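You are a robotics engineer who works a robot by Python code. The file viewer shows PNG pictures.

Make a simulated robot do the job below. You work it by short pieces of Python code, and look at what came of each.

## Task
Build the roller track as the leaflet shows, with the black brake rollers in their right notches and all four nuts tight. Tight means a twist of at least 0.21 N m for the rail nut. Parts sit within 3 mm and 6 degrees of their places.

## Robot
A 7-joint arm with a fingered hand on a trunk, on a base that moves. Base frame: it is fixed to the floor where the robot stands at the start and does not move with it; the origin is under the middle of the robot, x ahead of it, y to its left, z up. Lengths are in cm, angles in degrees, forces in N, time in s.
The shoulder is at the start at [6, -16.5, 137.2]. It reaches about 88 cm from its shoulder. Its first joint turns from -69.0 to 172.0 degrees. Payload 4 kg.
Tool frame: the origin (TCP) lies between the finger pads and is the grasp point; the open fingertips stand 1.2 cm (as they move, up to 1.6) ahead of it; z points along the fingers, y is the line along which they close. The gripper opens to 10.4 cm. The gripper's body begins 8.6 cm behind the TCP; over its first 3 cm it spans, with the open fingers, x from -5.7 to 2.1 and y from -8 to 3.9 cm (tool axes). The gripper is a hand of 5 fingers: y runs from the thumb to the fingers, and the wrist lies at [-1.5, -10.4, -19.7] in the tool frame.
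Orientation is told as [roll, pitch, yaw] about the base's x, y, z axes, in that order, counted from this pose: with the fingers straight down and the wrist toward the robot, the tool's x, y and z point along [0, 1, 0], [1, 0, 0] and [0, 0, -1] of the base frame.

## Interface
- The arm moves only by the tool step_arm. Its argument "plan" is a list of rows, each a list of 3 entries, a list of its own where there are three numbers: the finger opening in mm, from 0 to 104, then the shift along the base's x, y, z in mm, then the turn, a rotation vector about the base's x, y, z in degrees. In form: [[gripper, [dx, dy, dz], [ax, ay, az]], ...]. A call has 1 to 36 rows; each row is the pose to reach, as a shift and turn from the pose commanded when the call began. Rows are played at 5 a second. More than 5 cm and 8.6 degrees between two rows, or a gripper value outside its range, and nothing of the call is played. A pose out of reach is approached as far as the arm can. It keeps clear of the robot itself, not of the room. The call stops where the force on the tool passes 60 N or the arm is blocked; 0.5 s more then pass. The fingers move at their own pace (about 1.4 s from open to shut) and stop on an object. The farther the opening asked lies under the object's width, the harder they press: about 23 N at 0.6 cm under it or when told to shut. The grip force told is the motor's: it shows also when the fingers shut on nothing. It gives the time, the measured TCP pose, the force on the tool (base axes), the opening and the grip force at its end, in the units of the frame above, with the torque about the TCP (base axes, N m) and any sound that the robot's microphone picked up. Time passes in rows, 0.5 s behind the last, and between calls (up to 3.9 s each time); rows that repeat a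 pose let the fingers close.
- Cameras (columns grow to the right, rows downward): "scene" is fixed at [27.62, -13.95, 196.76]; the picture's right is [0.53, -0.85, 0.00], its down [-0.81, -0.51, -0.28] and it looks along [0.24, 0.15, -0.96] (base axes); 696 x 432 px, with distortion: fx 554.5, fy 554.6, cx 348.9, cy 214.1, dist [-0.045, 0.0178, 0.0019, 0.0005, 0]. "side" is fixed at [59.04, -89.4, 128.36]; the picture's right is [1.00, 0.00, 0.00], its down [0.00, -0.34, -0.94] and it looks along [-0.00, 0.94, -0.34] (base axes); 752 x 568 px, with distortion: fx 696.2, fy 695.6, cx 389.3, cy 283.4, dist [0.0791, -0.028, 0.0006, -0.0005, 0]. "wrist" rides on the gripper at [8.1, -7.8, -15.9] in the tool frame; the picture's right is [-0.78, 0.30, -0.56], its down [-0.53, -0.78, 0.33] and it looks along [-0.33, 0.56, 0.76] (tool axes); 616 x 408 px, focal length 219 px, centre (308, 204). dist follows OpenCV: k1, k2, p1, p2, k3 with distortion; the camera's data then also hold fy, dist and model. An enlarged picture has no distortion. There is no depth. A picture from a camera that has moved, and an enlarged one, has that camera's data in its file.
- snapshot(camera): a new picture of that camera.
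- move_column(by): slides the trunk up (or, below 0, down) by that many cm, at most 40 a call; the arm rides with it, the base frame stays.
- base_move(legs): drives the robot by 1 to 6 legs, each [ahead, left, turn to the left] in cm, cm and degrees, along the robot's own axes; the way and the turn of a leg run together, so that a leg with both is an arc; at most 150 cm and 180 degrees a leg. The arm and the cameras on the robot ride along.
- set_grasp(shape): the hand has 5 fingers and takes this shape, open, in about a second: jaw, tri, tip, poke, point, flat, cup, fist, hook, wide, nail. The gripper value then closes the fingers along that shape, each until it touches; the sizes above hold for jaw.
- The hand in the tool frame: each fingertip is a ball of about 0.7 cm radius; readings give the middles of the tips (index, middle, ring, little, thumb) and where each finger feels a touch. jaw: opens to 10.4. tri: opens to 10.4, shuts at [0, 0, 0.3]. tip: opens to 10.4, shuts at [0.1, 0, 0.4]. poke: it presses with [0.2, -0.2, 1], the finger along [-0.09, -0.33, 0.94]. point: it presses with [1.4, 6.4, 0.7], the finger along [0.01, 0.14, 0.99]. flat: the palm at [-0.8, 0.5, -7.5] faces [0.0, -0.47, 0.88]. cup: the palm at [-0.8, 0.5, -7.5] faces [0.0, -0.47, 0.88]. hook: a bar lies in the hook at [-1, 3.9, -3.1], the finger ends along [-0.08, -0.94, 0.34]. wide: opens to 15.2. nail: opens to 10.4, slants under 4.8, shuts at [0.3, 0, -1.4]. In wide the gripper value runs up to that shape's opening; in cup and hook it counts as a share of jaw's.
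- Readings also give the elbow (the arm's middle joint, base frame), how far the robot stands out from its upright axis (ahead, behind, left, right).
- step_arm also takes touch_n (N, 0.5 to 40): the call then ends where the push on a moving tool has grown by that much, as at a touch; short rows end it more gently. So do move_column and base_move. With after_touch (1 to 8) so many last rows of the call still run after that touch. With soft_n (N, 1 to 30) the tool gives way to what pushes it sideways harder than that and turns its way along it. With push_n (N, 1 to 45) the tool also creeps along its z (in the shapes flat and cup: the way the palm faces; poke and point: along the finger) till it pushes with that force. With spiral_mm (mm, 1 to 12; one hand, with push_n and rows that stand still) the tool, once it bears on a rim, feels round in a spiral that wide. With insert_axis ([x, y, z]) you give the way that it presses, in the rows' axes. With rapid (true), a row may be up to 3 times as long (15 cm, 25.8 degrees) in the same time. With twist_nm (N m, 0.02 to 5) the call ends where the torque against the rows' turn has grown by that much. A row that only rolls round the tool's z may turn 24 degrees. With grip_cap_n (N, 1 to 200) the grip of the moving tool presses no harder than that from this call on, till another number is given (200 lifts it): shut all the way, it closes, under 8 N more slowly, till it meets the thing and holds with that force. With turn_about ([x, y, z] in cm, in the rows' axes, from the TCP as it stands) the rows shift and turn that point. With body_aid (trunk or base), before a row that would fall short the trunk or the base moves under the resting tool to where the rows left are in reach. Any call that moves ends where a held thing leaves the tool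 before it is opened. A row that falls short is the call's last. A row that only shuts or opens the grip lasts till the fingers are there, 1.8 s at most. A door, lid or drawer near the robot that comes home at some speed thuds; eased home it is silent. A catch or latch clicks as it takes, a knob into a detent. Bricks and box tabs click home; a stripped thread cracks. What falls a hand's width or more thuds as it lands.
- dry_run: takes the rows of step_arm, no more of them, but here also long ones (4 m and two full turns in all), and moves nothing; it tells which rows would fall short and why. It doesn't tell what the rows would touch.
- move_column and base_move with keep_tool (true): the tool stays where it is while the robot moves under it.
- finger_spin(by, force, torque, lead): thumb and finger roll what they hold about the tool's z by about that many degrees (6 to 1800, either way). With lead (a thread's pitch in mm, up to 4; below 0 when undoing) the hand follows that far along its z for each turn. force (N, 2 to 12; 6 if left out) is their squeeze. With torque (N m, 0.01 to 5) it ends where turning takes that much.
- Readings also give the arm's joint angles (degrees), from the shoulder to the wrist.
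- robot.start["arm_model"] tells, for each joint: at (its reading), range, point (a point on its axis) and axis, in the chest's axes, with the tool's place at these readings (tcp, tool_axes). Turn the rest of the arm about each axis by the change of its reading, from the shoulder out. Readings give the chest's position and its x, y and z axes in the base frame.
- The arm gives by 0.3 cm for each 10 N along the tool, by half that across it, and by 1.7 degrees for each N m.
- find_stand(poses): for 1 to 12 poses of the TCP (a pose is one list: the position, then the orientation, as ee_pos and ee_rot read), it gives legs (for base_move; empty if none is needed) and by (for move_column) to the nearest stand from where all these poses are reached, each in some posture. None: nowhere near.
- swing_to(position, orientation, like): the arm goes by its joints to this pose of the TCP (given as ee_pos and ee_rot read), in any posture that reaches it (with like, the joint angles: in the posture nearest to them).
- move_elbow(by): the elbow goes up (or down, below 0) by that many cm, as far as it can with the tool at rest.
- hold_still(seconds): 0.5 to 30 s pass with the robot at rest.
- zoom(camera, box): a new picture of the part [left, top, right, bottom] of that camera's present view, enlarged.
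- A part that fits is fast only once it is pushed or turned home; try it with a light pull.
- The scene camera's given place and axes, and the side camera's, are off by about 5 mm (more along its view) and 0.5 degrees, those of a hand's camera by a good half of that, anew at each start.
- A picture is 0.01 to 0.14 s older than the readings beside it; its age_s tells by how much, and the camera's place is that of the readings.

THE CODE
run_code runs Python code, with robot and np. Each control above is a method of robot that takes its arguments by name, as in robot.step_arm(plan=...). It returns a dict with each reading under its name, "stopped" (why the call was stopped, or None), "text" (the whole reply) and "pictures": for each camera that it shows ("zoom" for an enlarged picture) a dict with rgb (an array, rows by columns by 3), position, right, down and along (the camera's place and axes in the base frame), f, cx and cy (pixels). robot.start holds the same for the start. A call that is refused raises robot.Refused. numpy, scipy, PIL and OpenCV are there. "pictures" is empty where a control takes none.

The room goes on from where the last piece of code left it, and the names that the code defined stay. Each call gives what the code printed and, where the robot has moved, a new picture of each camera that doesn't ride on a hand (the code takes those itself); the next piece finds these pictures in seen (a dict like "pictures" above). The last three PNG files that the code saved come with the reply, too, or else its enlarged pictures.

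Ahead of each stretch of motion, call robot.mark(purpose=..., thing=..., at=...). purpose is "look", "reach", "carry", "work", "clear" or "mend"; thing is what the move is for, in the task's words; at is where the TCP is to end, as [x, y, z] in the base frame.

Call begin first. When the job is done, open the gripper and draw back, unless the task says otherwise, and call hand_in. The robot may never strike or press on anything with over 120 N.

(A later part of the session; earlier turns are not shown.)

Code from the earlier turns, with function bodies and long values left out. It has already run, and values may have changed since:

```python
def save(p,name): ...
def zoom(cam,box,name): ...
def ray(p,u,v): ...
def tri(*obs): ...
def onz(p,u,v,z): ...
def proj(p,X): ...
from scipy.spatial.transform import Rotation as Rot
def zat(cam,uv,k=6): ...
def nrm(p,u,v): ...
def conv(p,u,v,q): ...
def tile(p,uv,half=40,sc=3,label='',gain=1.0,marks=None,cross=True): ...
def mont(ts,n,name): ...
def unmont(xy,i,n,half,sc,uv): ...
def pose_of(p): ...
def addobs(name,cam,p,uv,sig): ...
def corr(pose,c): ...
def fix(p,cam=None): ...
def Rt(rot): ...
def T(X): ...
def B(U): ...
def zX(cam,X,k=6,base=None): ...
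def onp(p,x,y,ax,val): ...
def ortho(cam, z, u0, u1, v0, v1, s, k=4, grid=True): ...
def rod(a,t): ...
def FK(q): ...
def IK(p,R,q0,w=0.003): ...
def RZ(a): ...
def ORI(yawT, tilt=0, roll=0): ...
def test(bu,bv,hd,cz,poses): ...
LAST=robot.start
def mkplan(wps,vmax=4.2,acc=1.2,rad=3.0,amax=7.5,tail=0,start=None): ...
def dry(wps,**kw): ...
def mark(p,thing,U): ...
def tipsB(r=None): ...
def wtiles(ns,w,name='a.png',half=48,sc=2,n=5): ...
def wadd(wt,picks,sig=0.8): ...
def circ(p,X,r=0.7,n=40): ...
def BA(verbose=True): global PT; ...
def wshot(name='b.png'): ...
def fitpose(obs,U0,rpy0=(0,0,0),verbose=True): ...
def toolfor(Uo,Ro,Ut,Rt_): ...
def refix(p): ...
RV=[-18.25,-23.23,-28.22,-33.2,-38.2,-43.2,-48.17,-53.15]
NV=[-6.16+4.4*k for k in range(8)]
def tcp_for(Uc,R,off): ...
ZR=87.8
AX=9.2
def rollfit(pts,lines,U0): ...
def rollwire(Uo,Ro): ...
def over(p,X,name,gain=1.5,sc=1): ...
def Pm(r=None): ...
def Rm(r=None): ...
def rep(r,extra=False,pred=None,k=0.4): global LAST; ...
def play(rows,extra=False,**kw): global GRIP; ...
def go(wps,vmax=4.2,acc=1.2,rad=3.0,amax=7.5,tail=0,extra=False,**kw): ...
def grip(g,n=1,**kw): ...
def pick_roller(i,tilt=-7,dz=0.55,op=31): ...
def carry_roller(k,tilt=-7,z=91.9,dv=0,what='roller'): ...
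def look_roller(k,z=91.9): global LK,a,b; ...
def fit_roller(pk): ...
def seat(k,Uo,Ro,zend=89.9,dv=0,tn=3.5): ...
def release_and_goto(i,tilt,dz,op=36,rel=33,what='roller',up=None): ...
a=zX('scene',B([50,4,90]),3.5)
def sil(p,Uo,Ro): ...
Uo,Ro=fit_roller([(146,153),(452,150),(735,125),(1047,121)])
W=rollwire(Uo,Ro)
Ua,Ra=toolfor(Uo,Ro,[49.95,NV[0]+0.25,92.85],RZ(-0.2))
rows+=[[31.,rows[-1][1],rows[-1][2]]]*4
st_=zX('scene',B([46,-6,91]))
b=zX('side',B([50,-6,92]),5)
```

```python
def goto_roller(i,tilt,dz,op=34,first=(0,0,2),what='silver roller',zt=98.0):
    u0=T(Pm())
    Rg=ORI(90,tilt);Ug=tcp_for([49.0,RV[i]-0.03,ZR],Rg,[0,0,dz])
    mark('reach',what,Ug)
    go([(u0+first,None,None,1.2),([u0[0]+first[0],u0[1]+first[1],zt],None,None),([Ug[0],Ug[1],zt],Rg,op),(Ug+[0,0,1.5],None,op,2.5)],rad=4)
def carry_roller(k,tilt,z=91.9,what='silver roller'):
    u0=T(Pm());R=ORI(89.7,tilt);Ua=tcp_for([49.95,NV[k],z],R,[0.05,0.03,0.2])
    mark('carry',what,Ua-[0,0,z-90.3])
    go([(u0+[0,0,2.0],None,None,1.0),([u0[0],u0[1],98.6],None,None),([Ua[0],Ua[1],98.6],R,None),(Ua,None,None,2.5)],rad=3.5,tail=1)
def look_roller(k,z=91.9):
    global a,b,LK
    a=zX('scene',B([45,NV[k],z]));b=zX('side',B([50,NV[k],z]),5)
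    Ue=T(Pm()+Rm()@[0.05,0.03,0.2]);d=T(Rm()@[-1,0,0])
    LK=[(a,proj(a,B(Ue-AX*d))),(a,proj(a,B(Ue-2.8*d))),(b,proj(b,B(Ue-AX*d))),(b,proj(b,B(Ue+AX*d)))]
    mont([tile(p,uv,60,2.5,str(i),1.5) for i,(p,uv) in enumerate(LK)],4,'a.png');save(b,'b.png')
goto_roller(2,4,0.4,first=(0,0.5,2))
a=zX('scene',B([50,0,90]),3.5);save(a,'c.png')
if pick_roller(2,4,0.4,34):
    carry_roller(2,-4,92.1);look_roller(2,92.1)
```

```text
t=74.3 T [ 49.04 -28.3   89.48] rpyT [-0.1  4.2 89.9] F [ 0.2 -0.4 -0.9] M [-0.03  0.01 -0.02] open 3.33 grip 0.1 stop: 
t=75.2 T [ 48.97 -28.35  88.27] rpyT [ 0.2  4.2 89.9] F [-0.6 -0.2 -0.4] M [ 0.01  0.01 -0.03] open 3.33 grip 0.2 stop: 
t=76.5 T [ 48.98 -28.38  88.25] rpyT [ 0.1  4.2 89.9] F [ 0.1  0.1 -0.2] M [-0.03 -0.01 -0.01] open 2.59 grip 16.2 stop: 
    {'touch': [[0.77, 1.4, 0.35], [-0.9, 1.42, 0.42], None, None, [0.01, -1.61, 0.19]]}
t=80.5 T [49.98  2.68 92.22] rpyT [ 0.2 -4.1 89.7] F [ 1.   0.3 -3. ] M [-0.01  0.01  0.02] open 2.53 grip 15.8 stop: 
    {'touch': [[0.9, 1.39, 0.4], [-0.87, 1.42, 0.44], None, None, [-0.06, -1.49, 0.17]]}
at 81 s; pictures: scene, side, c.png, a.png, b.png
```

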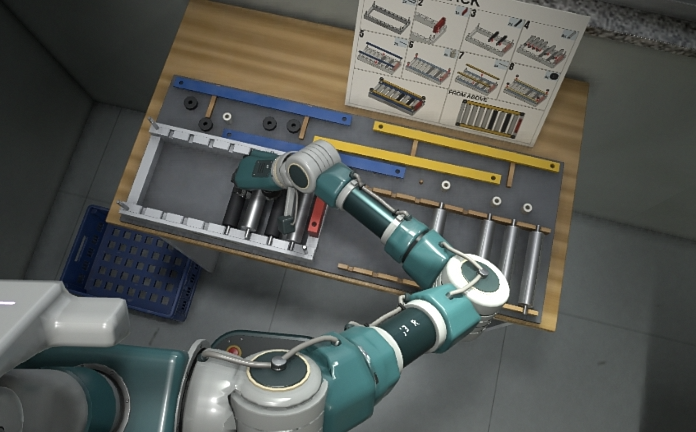

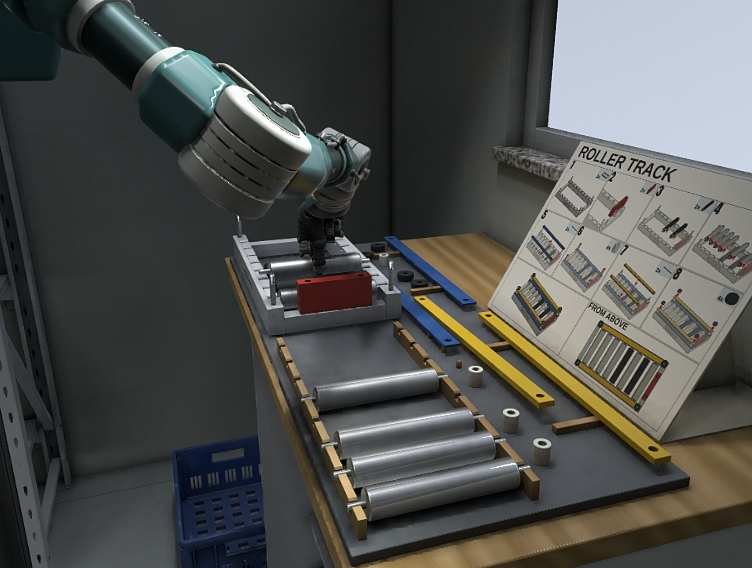

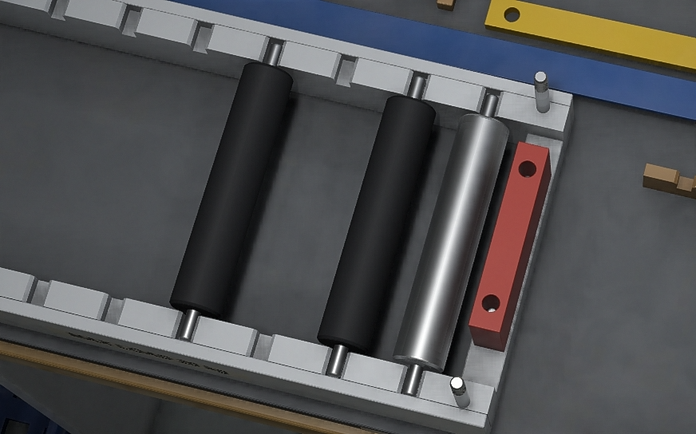

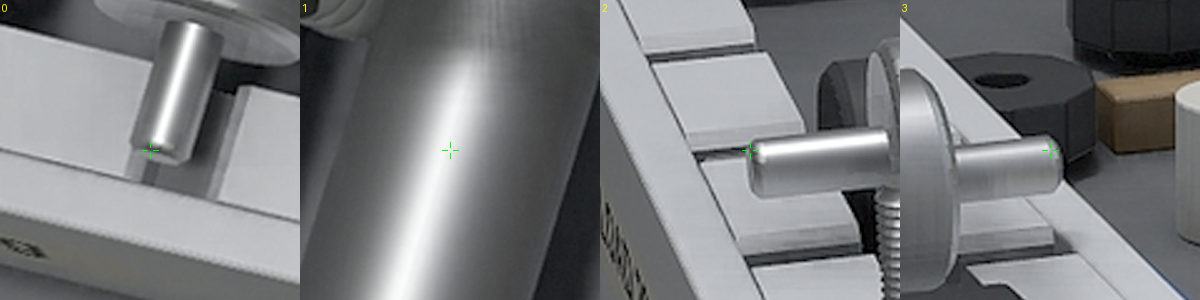

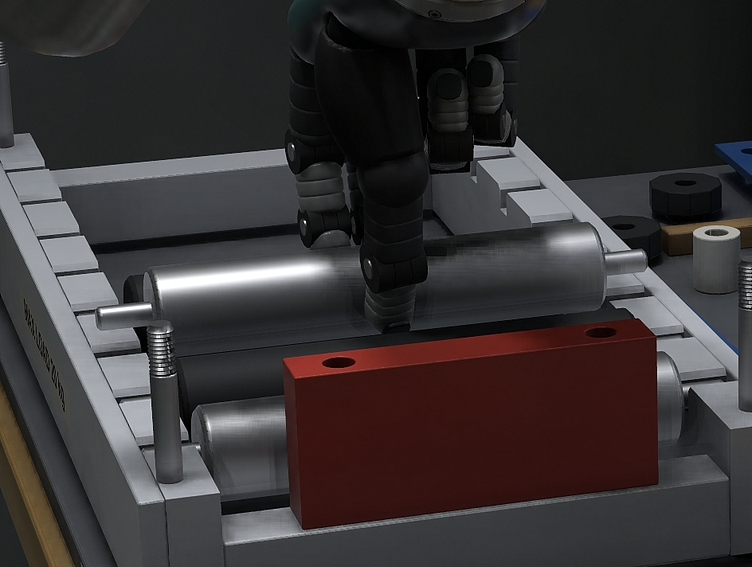

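```python
Uo,Ro=fit_roller([(160,151),(457.5,150),(755,169),(1058,163)])
zc=seat(2,Uo,Ro,zend=90.55,tn=3)
a=zX('scene',B([45,NV[2],90]));save(a,'a.png')
b=zX('side',B([50,NV[2],92]),5);save(b,'b.png')
```

```text
roller [50.    2.61 91.86] yaw -0.36 rise 0.17 res 0.024 in tool [-0.01 -0.05  0.4 ]
t=81.8 T [49.73  2.86 91.51] rpyT [ 0.2 -4.4 90.3] F [ 0.6  0.4 -0.6] M [ 0.05 -0.03 -0.03] open 2.48 grip 15.9 stop: stopped in row 3: the force on the tool changed by as much as was asked; the commanded pos
    {'touch': [[0.89, 1.4, 0.36], [-0.91, 1.55, 0.37], None, None, [-0.07, -1.6, 0.19]]}
roller centre z about 91.10605626850378
at 82 s; pictures: scene, side, a.png, b.png
```

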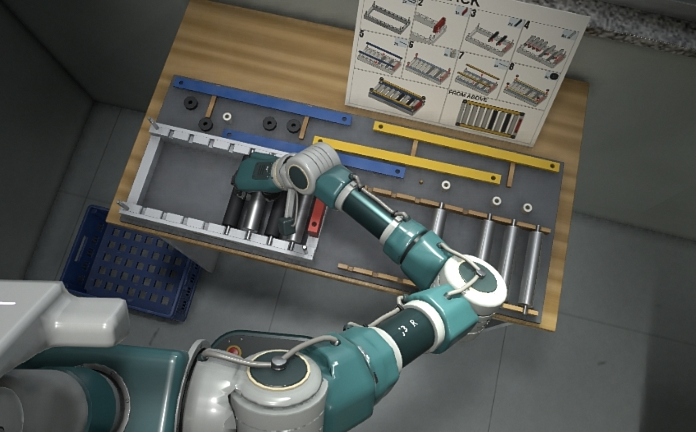

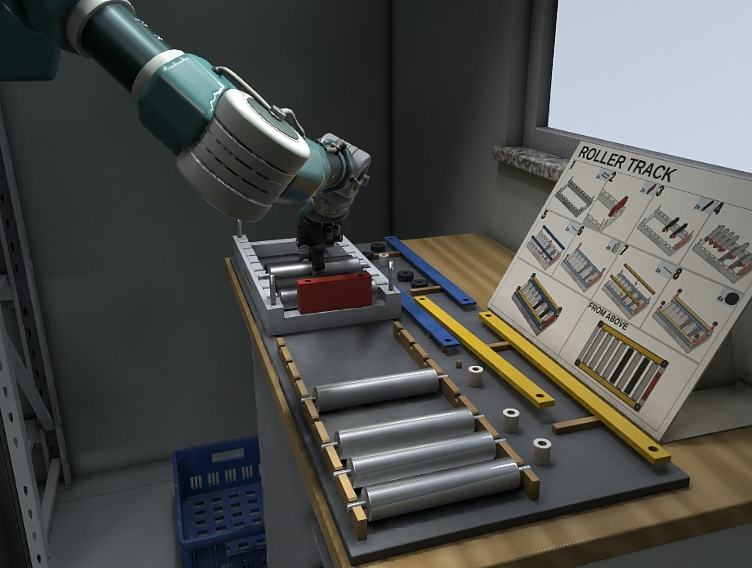

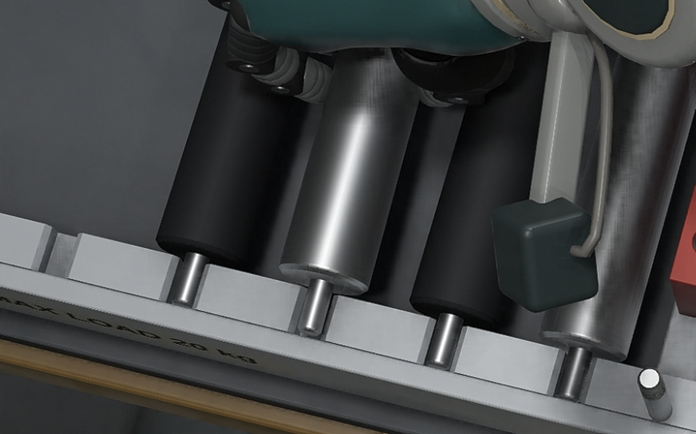

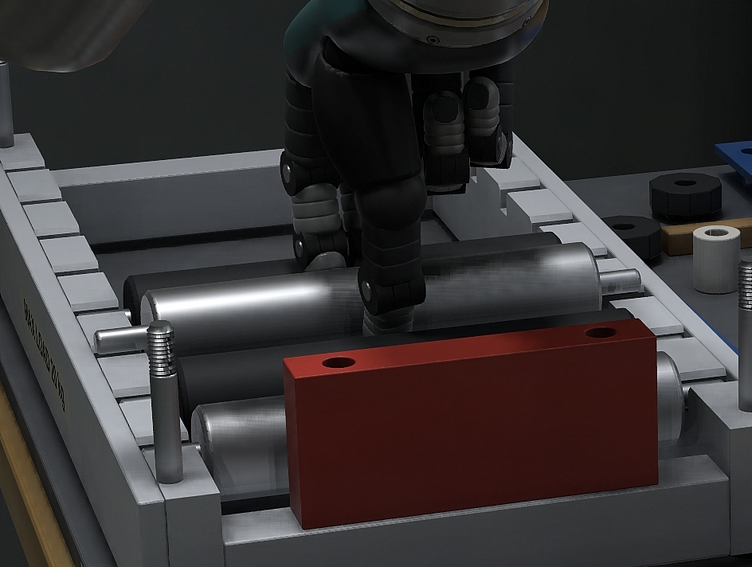

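```python
Uo,Ro=rollfit([(a,-AX,(311,332)),(b,-AX,(97.5,342)),(b,AX,(638,280))],[(a,(365,125))],[50,2.6,91])
print(Uo+Ro@[-9.2,0,0],Uo+Ro@[9.2,0,0],NV[2])
b2=zX('side',B([41,NV[2],90.7]));b3=zX('side',B([58.5,NV[2],90.7]))
mont([tile(b2,proj(b2,B([41,NV[2],90.9])),50,4,'near',1.4,cross=False),tile(b3,proj(b3,B([58.8,NV[2],90.9])),50,4,'far',1.4,cross=False),tile(a,(315,320),50,4,'near',1.2,cross=False)],3,'a.png')
```

```text
roller [49.88  2.76 91.06] yaw 1.96 rise -0.31 res 0.034 in tool [-0.14 -0.13  0.45]
[40.68  2.45 91.11] [59.07  3.08 91.01] 2.6400000000000006
at 82 s; pictures: a.png
```

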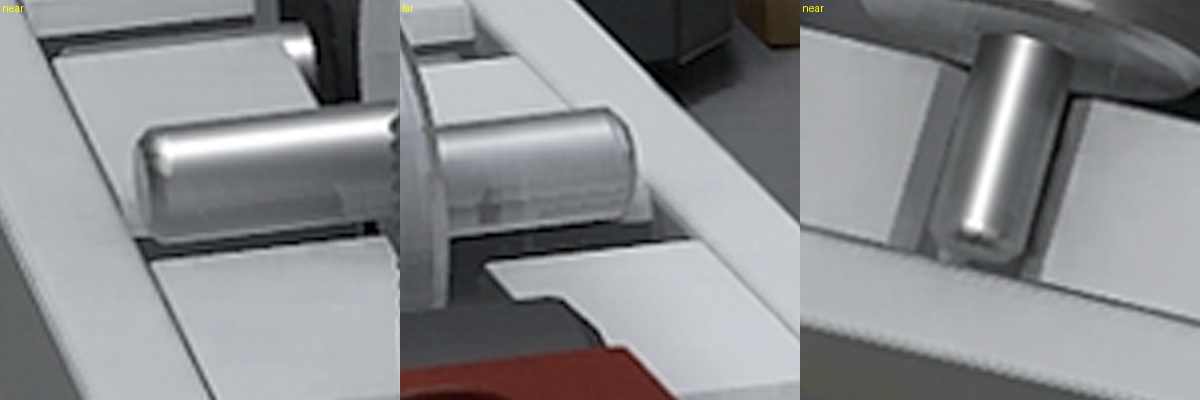

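```python
Ua,Ra=toolfor(Uo,Ro,[49.96,NV[2],91.06],RZ(0.2))
go([(Ua,Ra,None,0.4),(Ua-[0,0,0.45],None,None,0.4)],rad=0.1,touch_n=5)
print('centre z',(T(Pm())-Ua)[2]+91.06)
a=zX('scene',B([45,NV[2],90]));save(a,'a.png')
b=zX('side',B([50,NV[2],92]),5);save(b,'b.png')
```

```text
t=83.4 T [49.9   2.5  91.29] rpyT [-0.1 -4.1 88.7] F [-0.2  0.1 -0.4] M [ 0.04 -0.   -0.01] open 2.49 grip 15.9 stop: stopped in row 4: the force on the tool changed by as much as was asked; the commanded pos
    {'touch': [[0.88, 1.46, 0.4], [-0.87, 1.49, 0.37], None, None, [-0.15, -1.63, 0.2]]}
centre z 90.83614623639639
at 83 s; pictures: scene, side, a.png, b.png
```

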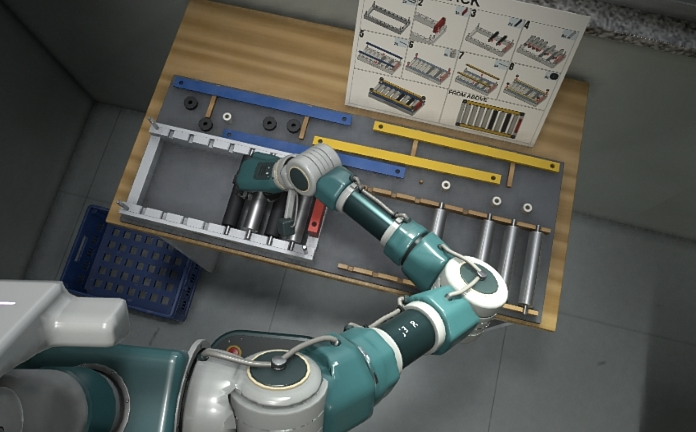

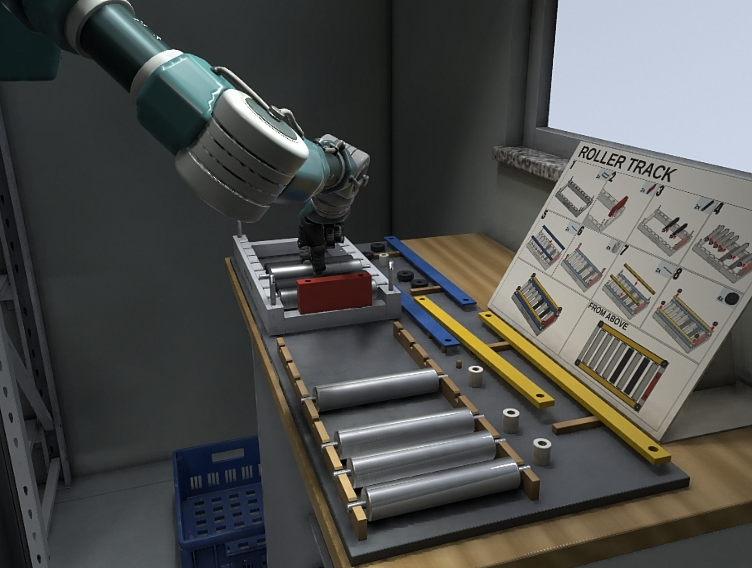

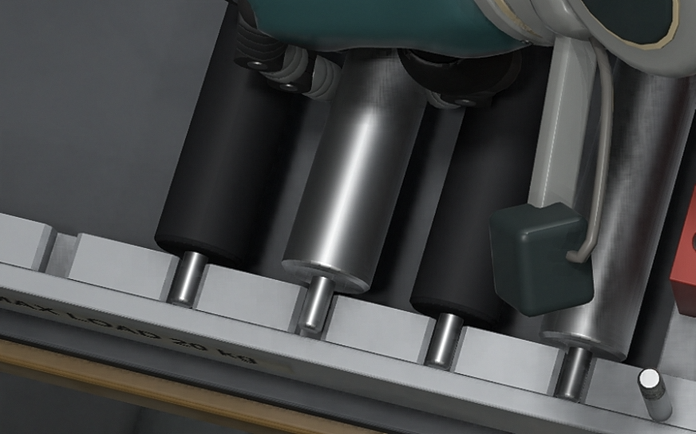

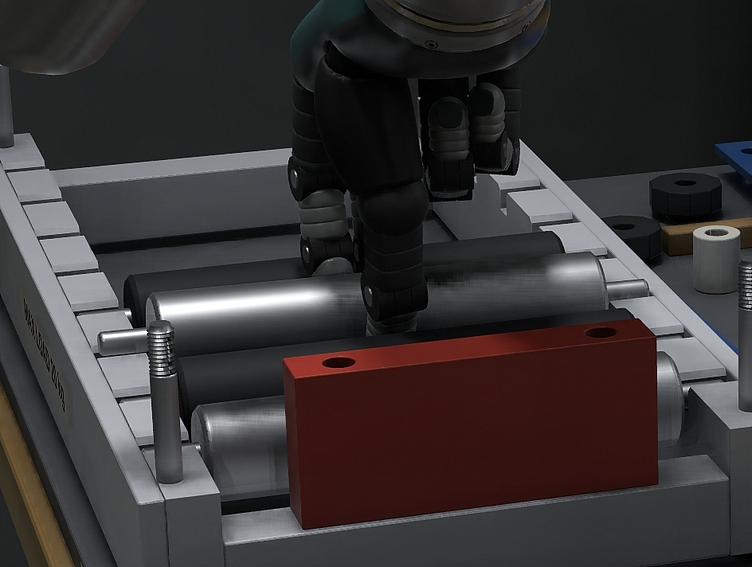

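```python
u0=T(Pm());mark('clear','silver roller',u0+[0,0,6])
play([[31.,[0,0,0],[0,0,0]],[31.,[0,0,1.5],[0,0,0]],[31.,[0,0,3],[0,0,0]]])
goto_roller(3,0,0.35,op=36)
a=zX('scene',B([50,2,90]),3.5);save(a,'c.png')
if pick_roller(3,0,0.35,36):
    carry_roller(4,12,91.9);look_roller(4,91.9)
```

```text
t=84.8 T [50.02  2.46 91.71] rpyT [-0.1 -4.1 88.7] F [-0.3  0.2 -0.2] M [ 0.    0.   -0.01] open 3.2 grip 0.0 stop: 
    {'touch': [None, None, None, None, [0.33, -3.12, 0.46]]}
t=88.5 T [ 49.14 -33.22  89.57] rpyT [ 0.   0.  89.7] F [-0.1  0.  -0.9] M [-0.   -0.03 -0.02] open 3.34 grip 0.2 stop: 
t=89.6 T [ 49.03 -33.1   88.17] rpyT [ 0.   0.1 89.7] F [-0.3 -0.2  0.1] M [-0.02 -0.03  0.01] open 3.34 grip 0.0 stop: 
t=91.1 T [ 48.93 -33.19  88.2 ] rpyT [ 0.   0.1 89.8] F [-0.3 -0.7 -0.1] M [0.01 0.02 0.01] open 2.19 grip 15.9 stop: 
    {'touch': [[0.81, 1.44, 0.36], [-0.93, 1.41, 0.38], None, None, [-0.17, -1.53, 0.36]]}
at 91 s; pictures: scene, side, c.png
```

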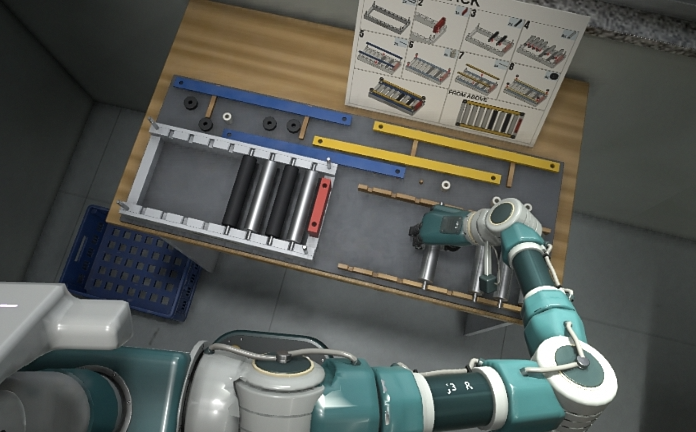

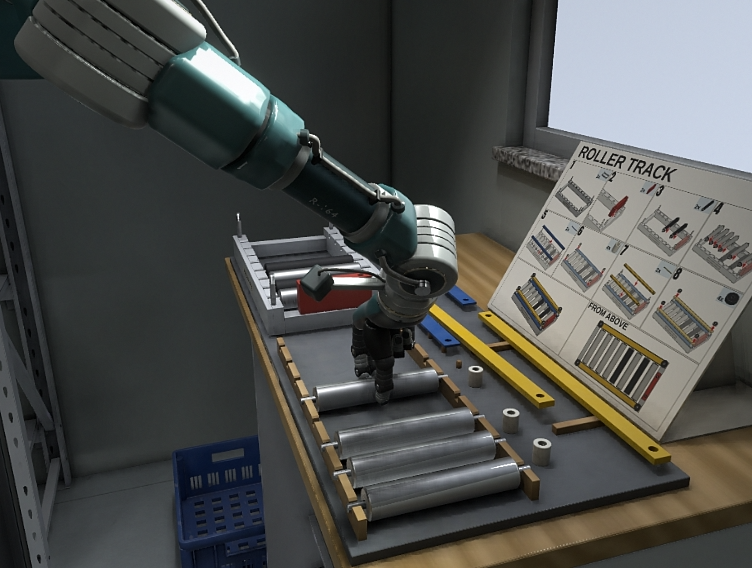

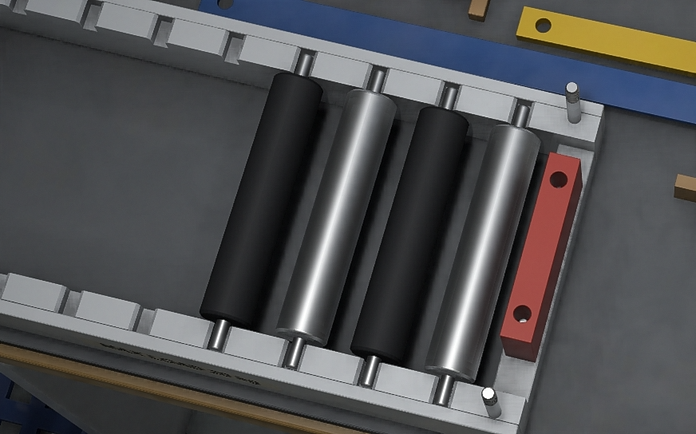

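```python
def pick_roller(i,tilt,dz,op):
    Rg=ORI(90,tilt);Ug=tcp_for([49.0,RV[i]-0.03,ZR],Rg,[0,0,dz])
    go([(Ug,Rg,op,0.6)],touch_n=6)
    if LAST['stopped'] and T(Pm())[2]>Ug[2]+0.2: return False
    grip(15,2,grip_cap_n=16)
    t=LAST.get('touch') or [None]*5
    return LAST['finger_force']>12 and all(t[j] is not None and t[j][2]<0.55 for j in(0,1,4))
carry_roller(4,12,91.9);look_roller(4,91.9)
```

```text
t=95.7 T [50.08 11.46 92.14] rpyT [-0.1 11.8 89.8] F [ 0.2 -0.5 -3.2] M [ 0.01 -0.    0.02] open 2.21 grip 15.9 stop: 
    {'touch': [[0.91, 1.4, 0.38], [-0.9, 1.47, 0.41], None, None, [-0.09, -1.45, 0.25]]}
at 96 s; pictures: scene, side, a.png, b.png
```

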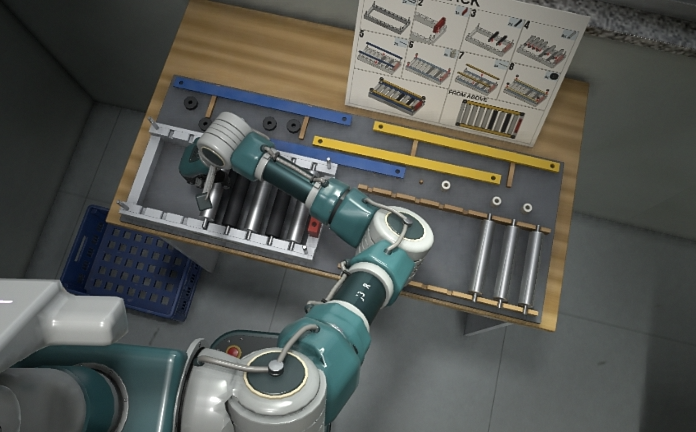

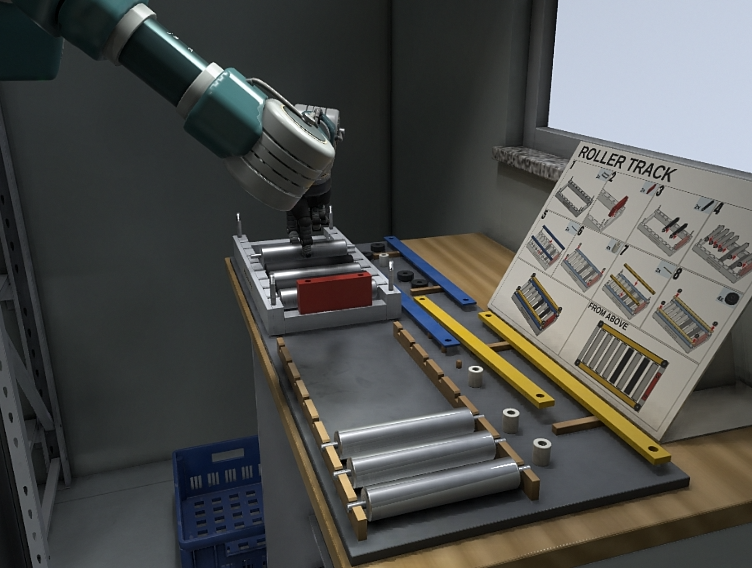

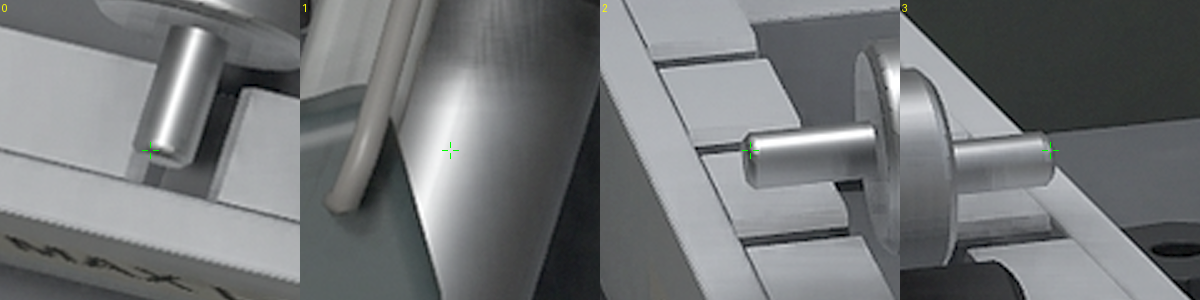

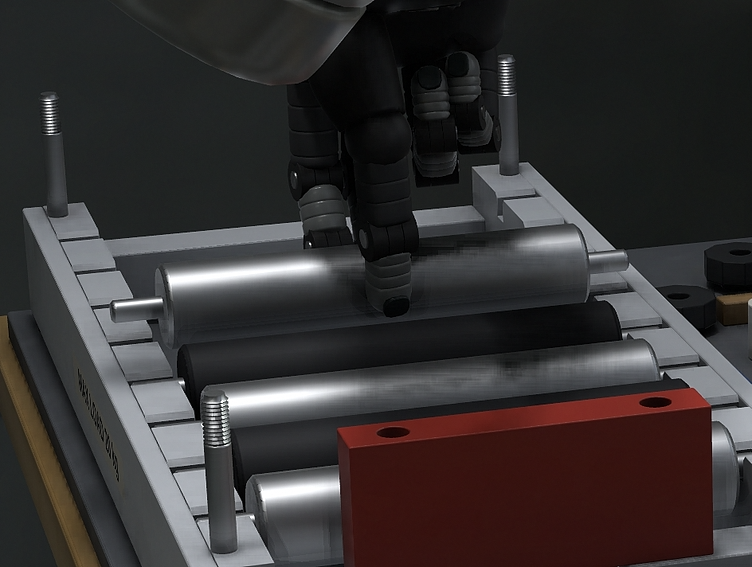

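```python
Uo,Ro=fit_roller([(163,156),(461,150),(750,161),(1049,157)])
zc=seat(4,Uo,Ro,zend=90.1,tn=3)
def let_go(rise=1.5):
    u0=T(Pm());mark('clear','silver roller',u0+[0,0,6])
    play([[32.,[0,0,0],[0,0,0]],[32.,[0,0,0],[0,0,0]],[32.,[0,0,rise],[0,0,0]]])
if zc<90.65:
    let_go()
    for i in(5,6,7):
        Rg=ORI(90,4);Ug=tcp_for([49.0,RV[i]-0.03,ZR],Rg,[0,0,.4])
        print(i,robot.dry_run(plan=[[34,list(map(float,(B(Ug)-Pm())*10)),list(map(float,np.degrees(Rot.from_matrix(Rg@Rm().T).as_rotvec())))]])['text'])
a=zX('scene',B([45,NV[4],90]));save(a,'a.png')
b=zX('side',B([50,NV[4],92]),5);save(b,'b.png')
```

```text
roller [49.96 11.36 91.81] yaw 0.19 rise 0.07 res 0.007 in tool [ 0.07 -0.03  0.32]
t=97.3 T [50.12 11.54 90.47] rpyT [ 0.  11.8 89.8] F [ 0.1  0.2 -1.2] M [-0.02 -0.02  0.02] open 2.21 grip 16.5 stop: stopped in row 4: the force on the tool changed by as much as was asked; the commanded pos
    {'touch': [[0.88, 1.41, 0.42], [-0.94, 1.44, 0.39], None, None, [-0.12, -1.44, 0.32]]}
roller centre z about 90.16507630725552
t=99.2 T [50.11 11.64 90.53] rpyT [-0.1 11.8 89.8] F [1.1 2.9 0.3] M [-0.03  0.   -0.01] open 3.28 grip 0.1 stop: 
    {'touch': [None, None, None, None, [0.3, -3.23, 0.57]]}
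5 every row is in reach
fingertips at the last pose, as now bent (base frame): [[58.7, -23.1, 87.7], [60.4, -22.5, 87.7], [62.6, -24.1, 94.9], [63.8, -23.9, 95.3], [61.2, -27.2, 88.1]]
6 every row is in reach
fingertips at the last pose, as now bent (base frame): [[60.3, -27.8, 87.7], [62.0, -27.2, 87.7], [64.3, -28.8, 94.9], [65.4, -28.6, 95.3], [62.8, -31.9, 88.1]]
7 every row is in reach
fingertips at the last pose, as now bent (base frame): [[62.0, -32.5, 87.7], [63.7, -31.9, 87.7], [65.9, -33.5, 94.9], [67.1, -33.3, 95.3], [64.4, -36.6, 88.1]]
at 99 s; pictures: scene, side, a.png, b.png
```

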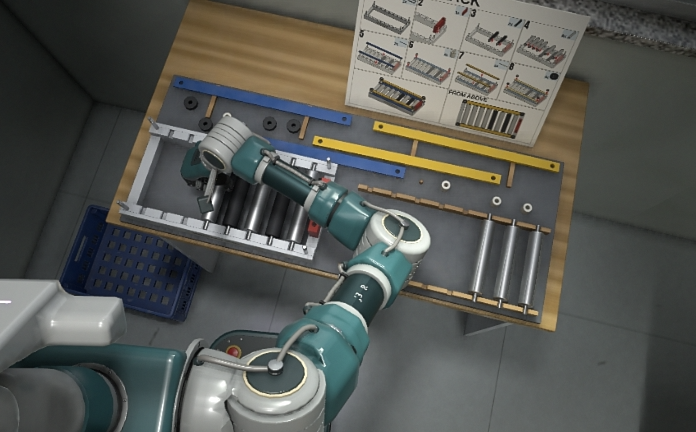

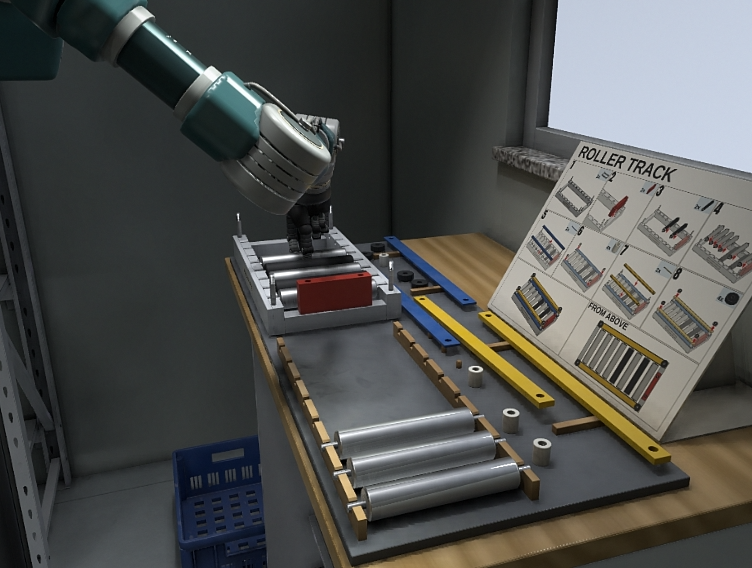

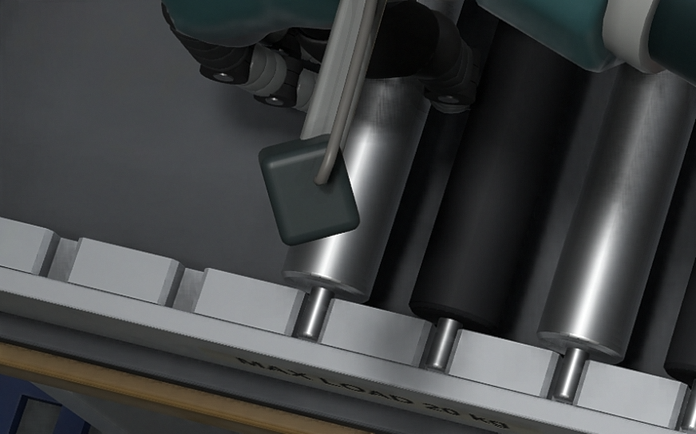

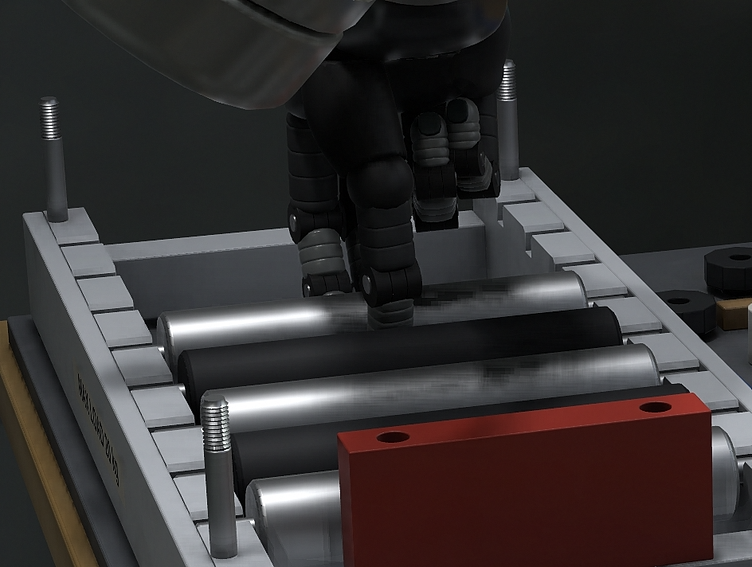

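```python
goto_roller(5,4,0.38,op=34,first=(0,0.15,2))
if pick_roller(5,4,0.38,34):
    carry_roller(5,12,91.9);look_roller(5,91.9)
```

```text
t=104.0 T [ 48.84 -43.31  89.73] rpyT [ 0.1  4.3 89.5] F [0.  0.1 0.2] M [-0.02  0.01 -0.03] open 3.37 grip 0.0 stop: 
t=105.1 T [ 48.9  -43.26  88.13] rpyT [ 0.2  4.3 90.1] F [-0.8 -0.2  0.1] M [0.   0.01 0.02] open 3.37 grip 0.1 stop: 
t=106.6 T [ 48.93 -43.1   88.2 ] rpyT [ 0.2  4.3 90.1] F [-0.2 -0.1  0.2] M [ 0.01 -0.08  0.03] open 2.35 grip 15.9 stop: 
    {'touch': [[0.91, 1.46, 0.41], [-0.91, 1.41, 0.37], None, None, [-0.01, -1.66, 0.35]]}
t=111.8 T [49.93 15.94 92.2 ] rpyT [-0.  11.6 89.5] F [ 0.1 -0.6 -2.7] M [ 0.01  0.03 -0.01] open 2.31 grip 16.2 stop: 
    {'touch': [[0.89, 1.44, 0.37], [-0.91, 1.37, 0.38], None, None, [-0.07, -1.53, 0.3]]}
at 112 s; pictures: scene, side, a.png, b.png
```

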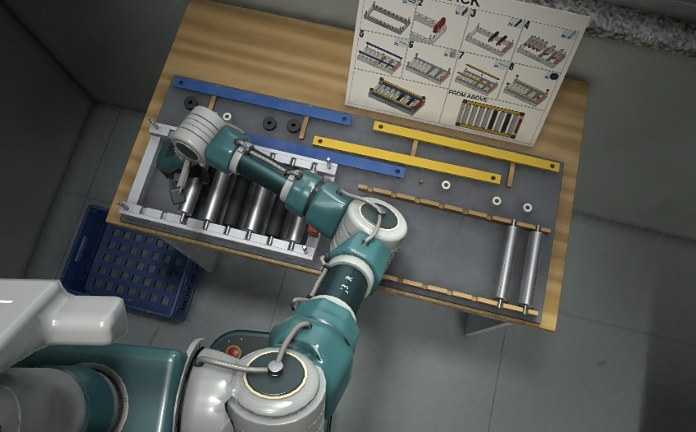

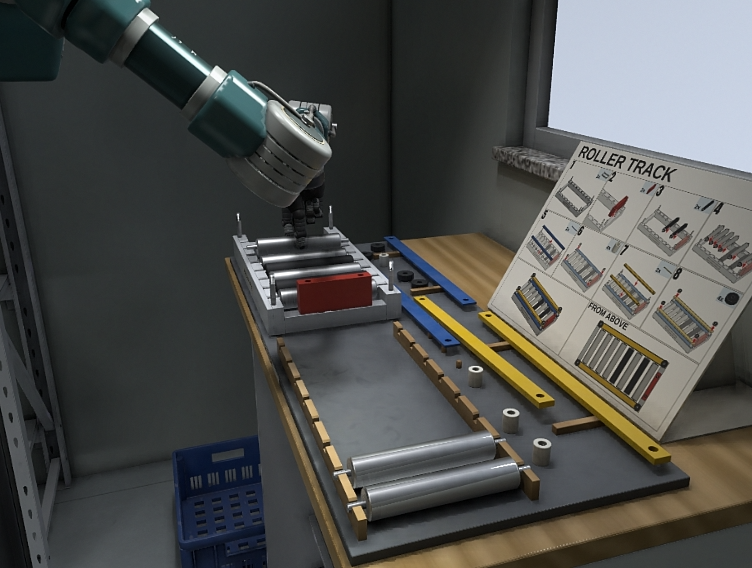

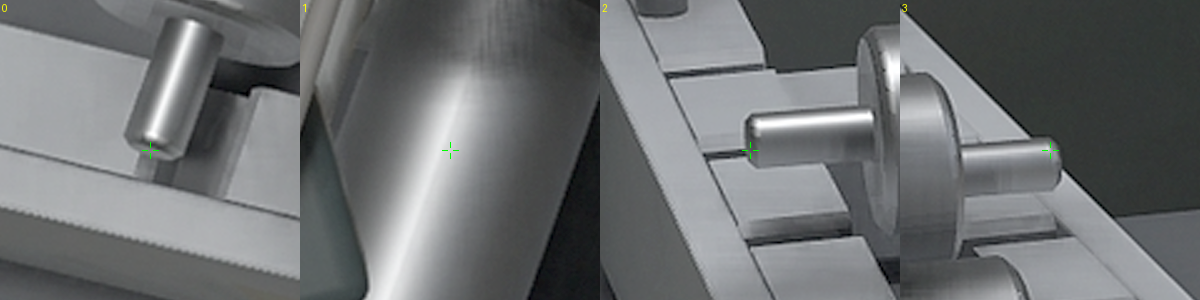

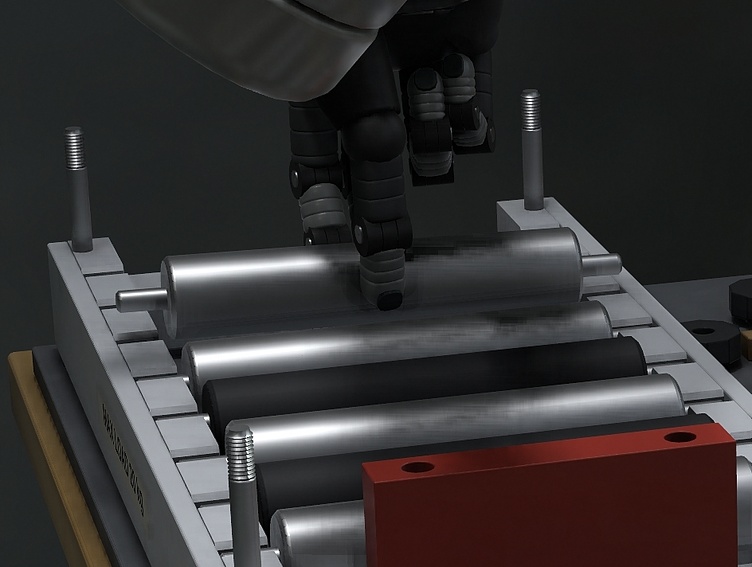

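```python
Uo,Ro=fit_roller([(153,149),(457,150),(752,140),(1057,163)])
zc=seat(5,Uo,Ro,zend=90.25,tn=3)
def let_go():
    u0=T(Pm());mark('clear','silver roller',u0+[0,0,6])
    s1=list(map(float,B([0,0.7,1.0])));s2=list(map(float,B([0,1.5,3.0])))
    play([[32.,[0,0,0],[0,0,0]],[32.,s1,[0,0,0]],[32.,s2,[0,0,0]]])
if zc<90.65:
    let_go()
    goto_roller(6,4,0.38,op=34)
    a=zX('scene',B([50,10,90]),3.5);save(a,'c.png')
    if pick_roller(6,4,0.38,34):
        carry_roller(6,12,91.9);look_roller(6,91.9)
else: look_roller(5,91)
```

```text
roller [49.94 15.72 91.95] yaw -0.84 rise -0.93 res 0.033 in tool [ 0.03 -0.12  0.22]
t=113.7 T [49.94 15.89 90.64] rpyT [-0.9 11.6 90.1] F [ 0.4  0.1 -1.6] M [ 0.01 -0.01 -0.01] open 2.31 grip 16.5 stop: stopped in row 5: the force on the tool changed by as much as was asked; the commanded pos
    {'touch': [[0.91, 1.41, 0.45], [-0.86, 1.4, 0.41], None, None, [0.05, -1.68, 0.35]]}
roller centre z about 90.45037858433942
t=115.6 T [49.92 16.01 90.85] rpyT [-0.9 11.6 90.1] F [0.5 0.7 0.5] M [ 0.02 -0.05  0.01] open 3.33 grip 0.0 stop: 
    {'touch': [None, None, None, None, [0.24, -3.22, 0.87]]}
t=121.0 T [ 49.14 -48.24  89.36] rpyT [-0.2  4.3 90.1] F [-0.7 -0.3  0.1] M [-0.01 -0.01  0.  ] open 3.22 grip 0.0 stop: 
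t=122.0 T [ 48.98 -48.2   88.15] rpyT [-0.2  4.2 90.1] F [-0.3 -0.3 -1.1] M [-0.03  0.   -0.02] open 3.22 grip 0.1 stop: 
t=123.5 T [ 48.96 -48.18  88.13] rpyT [-0.1  4.2 90.1] F [-0.3 -0.5  0. ] M [0.03 0.03 0.06] open 2.54 grip 16.3 stop: 
    {'touch': [[0.87, 1.36, 0.43], [-0.85, 1.34, 0.42], None, None, [0.03, -1.55, 0.36]]}
t=129.2 T [50.07 20.47 92.29] rpyT [ 0.  12.  89.8] F [-0.9  0.4 -2.8] M [-0.02 -0.   -0.03] open 2.46 grip 15.9 stop: 
    {'touch': [[0.92, 1.37, 0.43], [-0.93, 1.39, 0.3], None, None, [0.03, -1.48, 0.31]]}
at 129 s; pictures: scene, side, c.png, a.png, b.png
```

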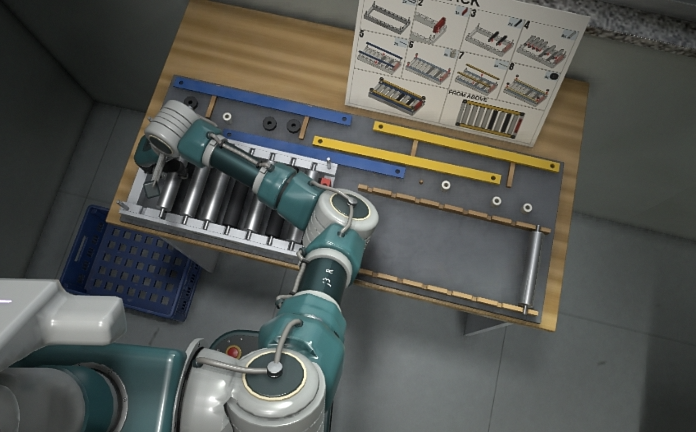

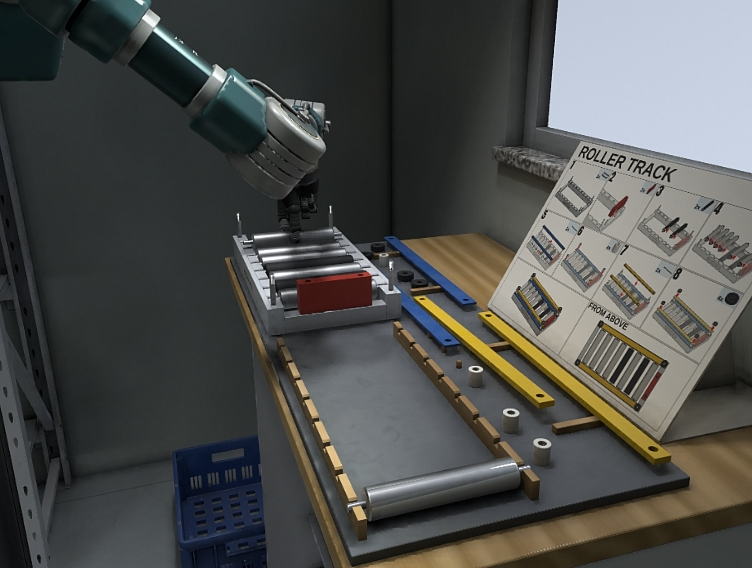

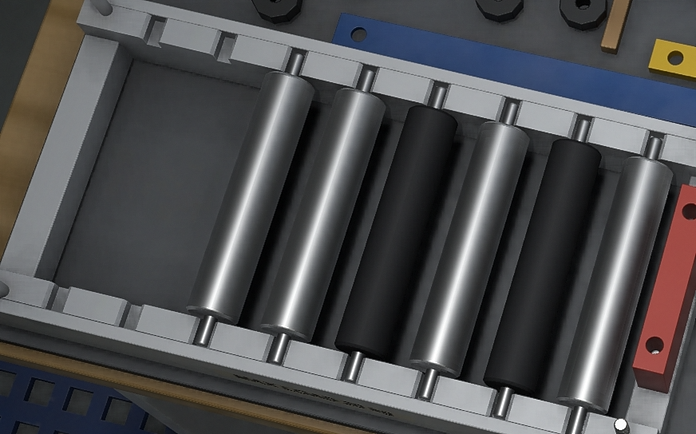

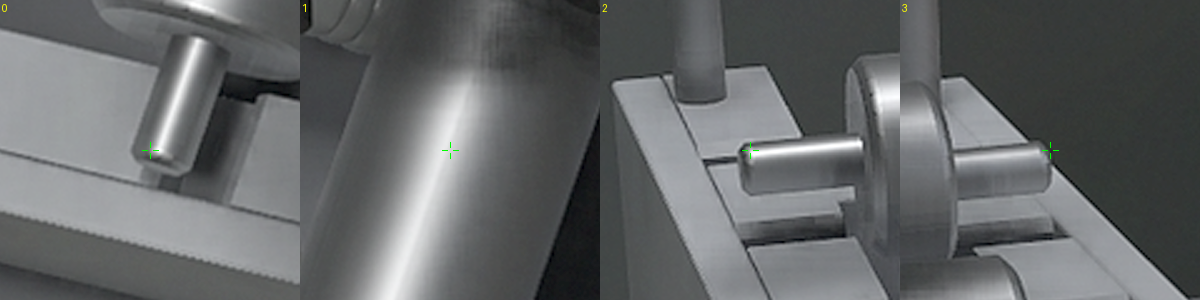

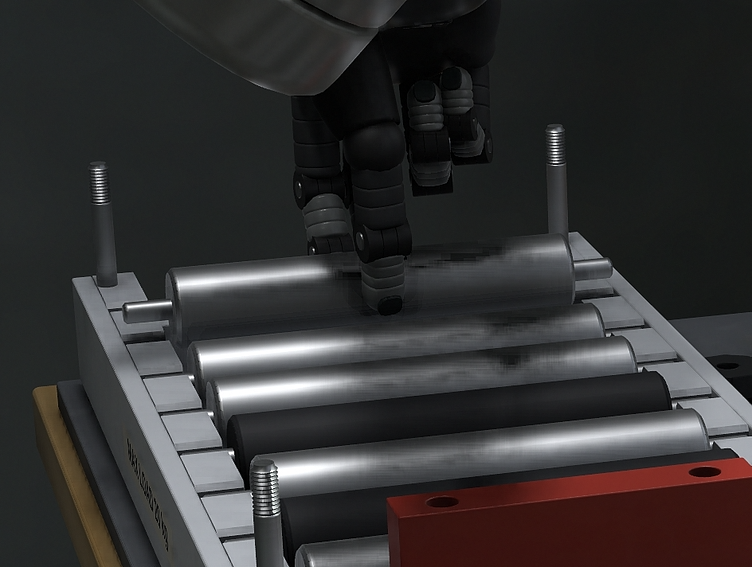

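```python
Uo,Ro=fit_roller([(160,163),(460.5,150),(746,168),(1048,168)])
zc=seat(6,Uo,Ro,zend=90.25,tn=3)
if zc<90.65:
    let_go()
    goto_roller(7,5,0.38,op=35)
    print(LAST['joint angles'])
    a=zX('scene',B([50,14,90]),3.5);save(a,'c.png')
    if pick_roller(7,5,0.38,35):
        carry_roller(7,9,91.9);look_roller(7,91.9)
else: look_roller(6,91)
```

```text
roller [49.9  20.28 91.71] yaw -0.13 rise -0.05 res 0.028 in tool [0.12 0.04 0.46]
t=130.7 T [50.25 20.33 90.81] rpyT [ 0.1 12.  89.8] F [-0.3 -0.1 -2.4] M [ 0.01  0.02 -0.01] open 2.46 grip 16.1 stop: 
    {'touch': [[0.88, 1.43, 0.43], [-0.88, 1.45, 0.3], None, None, [0.0, -1.57, 0.35]]}
roller centre z about 90.28903015541205
t=132.8 T [50.12 20.45 91.06] rpyT [ 0.  12.  89.8] F [0.3 0.8 0.5] M [-0.01  0.01 -0.01] open 3.09 grip 0.0 stop: 
t=139.2 T [ 48.99 -53.25  89.73] rpyT [-0.1  5.1 89.7] F [ 0.7  0.1 -0.3] M [ 0.01  0.01 -0.02] open 3.36 grip 0.0 stop: 
[26.8, 72.0, -55.8, 43.3, 127.7, -77.2, -129.0]
t=140.2 T [ 48.9  -53.19  88.15] rpyT [-0.1  5.  89.8] F [ 0.3 -0.   0.3] M [-0.02  0.04 -0.03] open 3.36 grip 0.1 stop: 
t=141.7 T [ 48.94 -53.28  87.88] rpyT [ 0.   4.9 90.3] F [-0.3 -0.3  0.1] M [-0.02 -0.02  0.04] open 2.53 grip 16.0 stop: 
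    {'touch': [[0.81, 1.52, 0.31], [-0.92, 1.56, 0.21], None, None, [0.08, -1.52, 0.24]]}
t=148.4 T [50.06 24.81 92.12] rpyT [ 0.1  9.  89.8] F [-0.3 -0.4 -2.1] M [0.   0.   0.01] open 2.53 grip 16.1 stop: 
    {'touch': [[0.81, 1.51, 0.27], [-0.92, 1.56, 0.21], None, None, [-0.08, -1.43, 0.15]]}
at 148 s; pictures: scene, side, c.png, a.png, b.png
```

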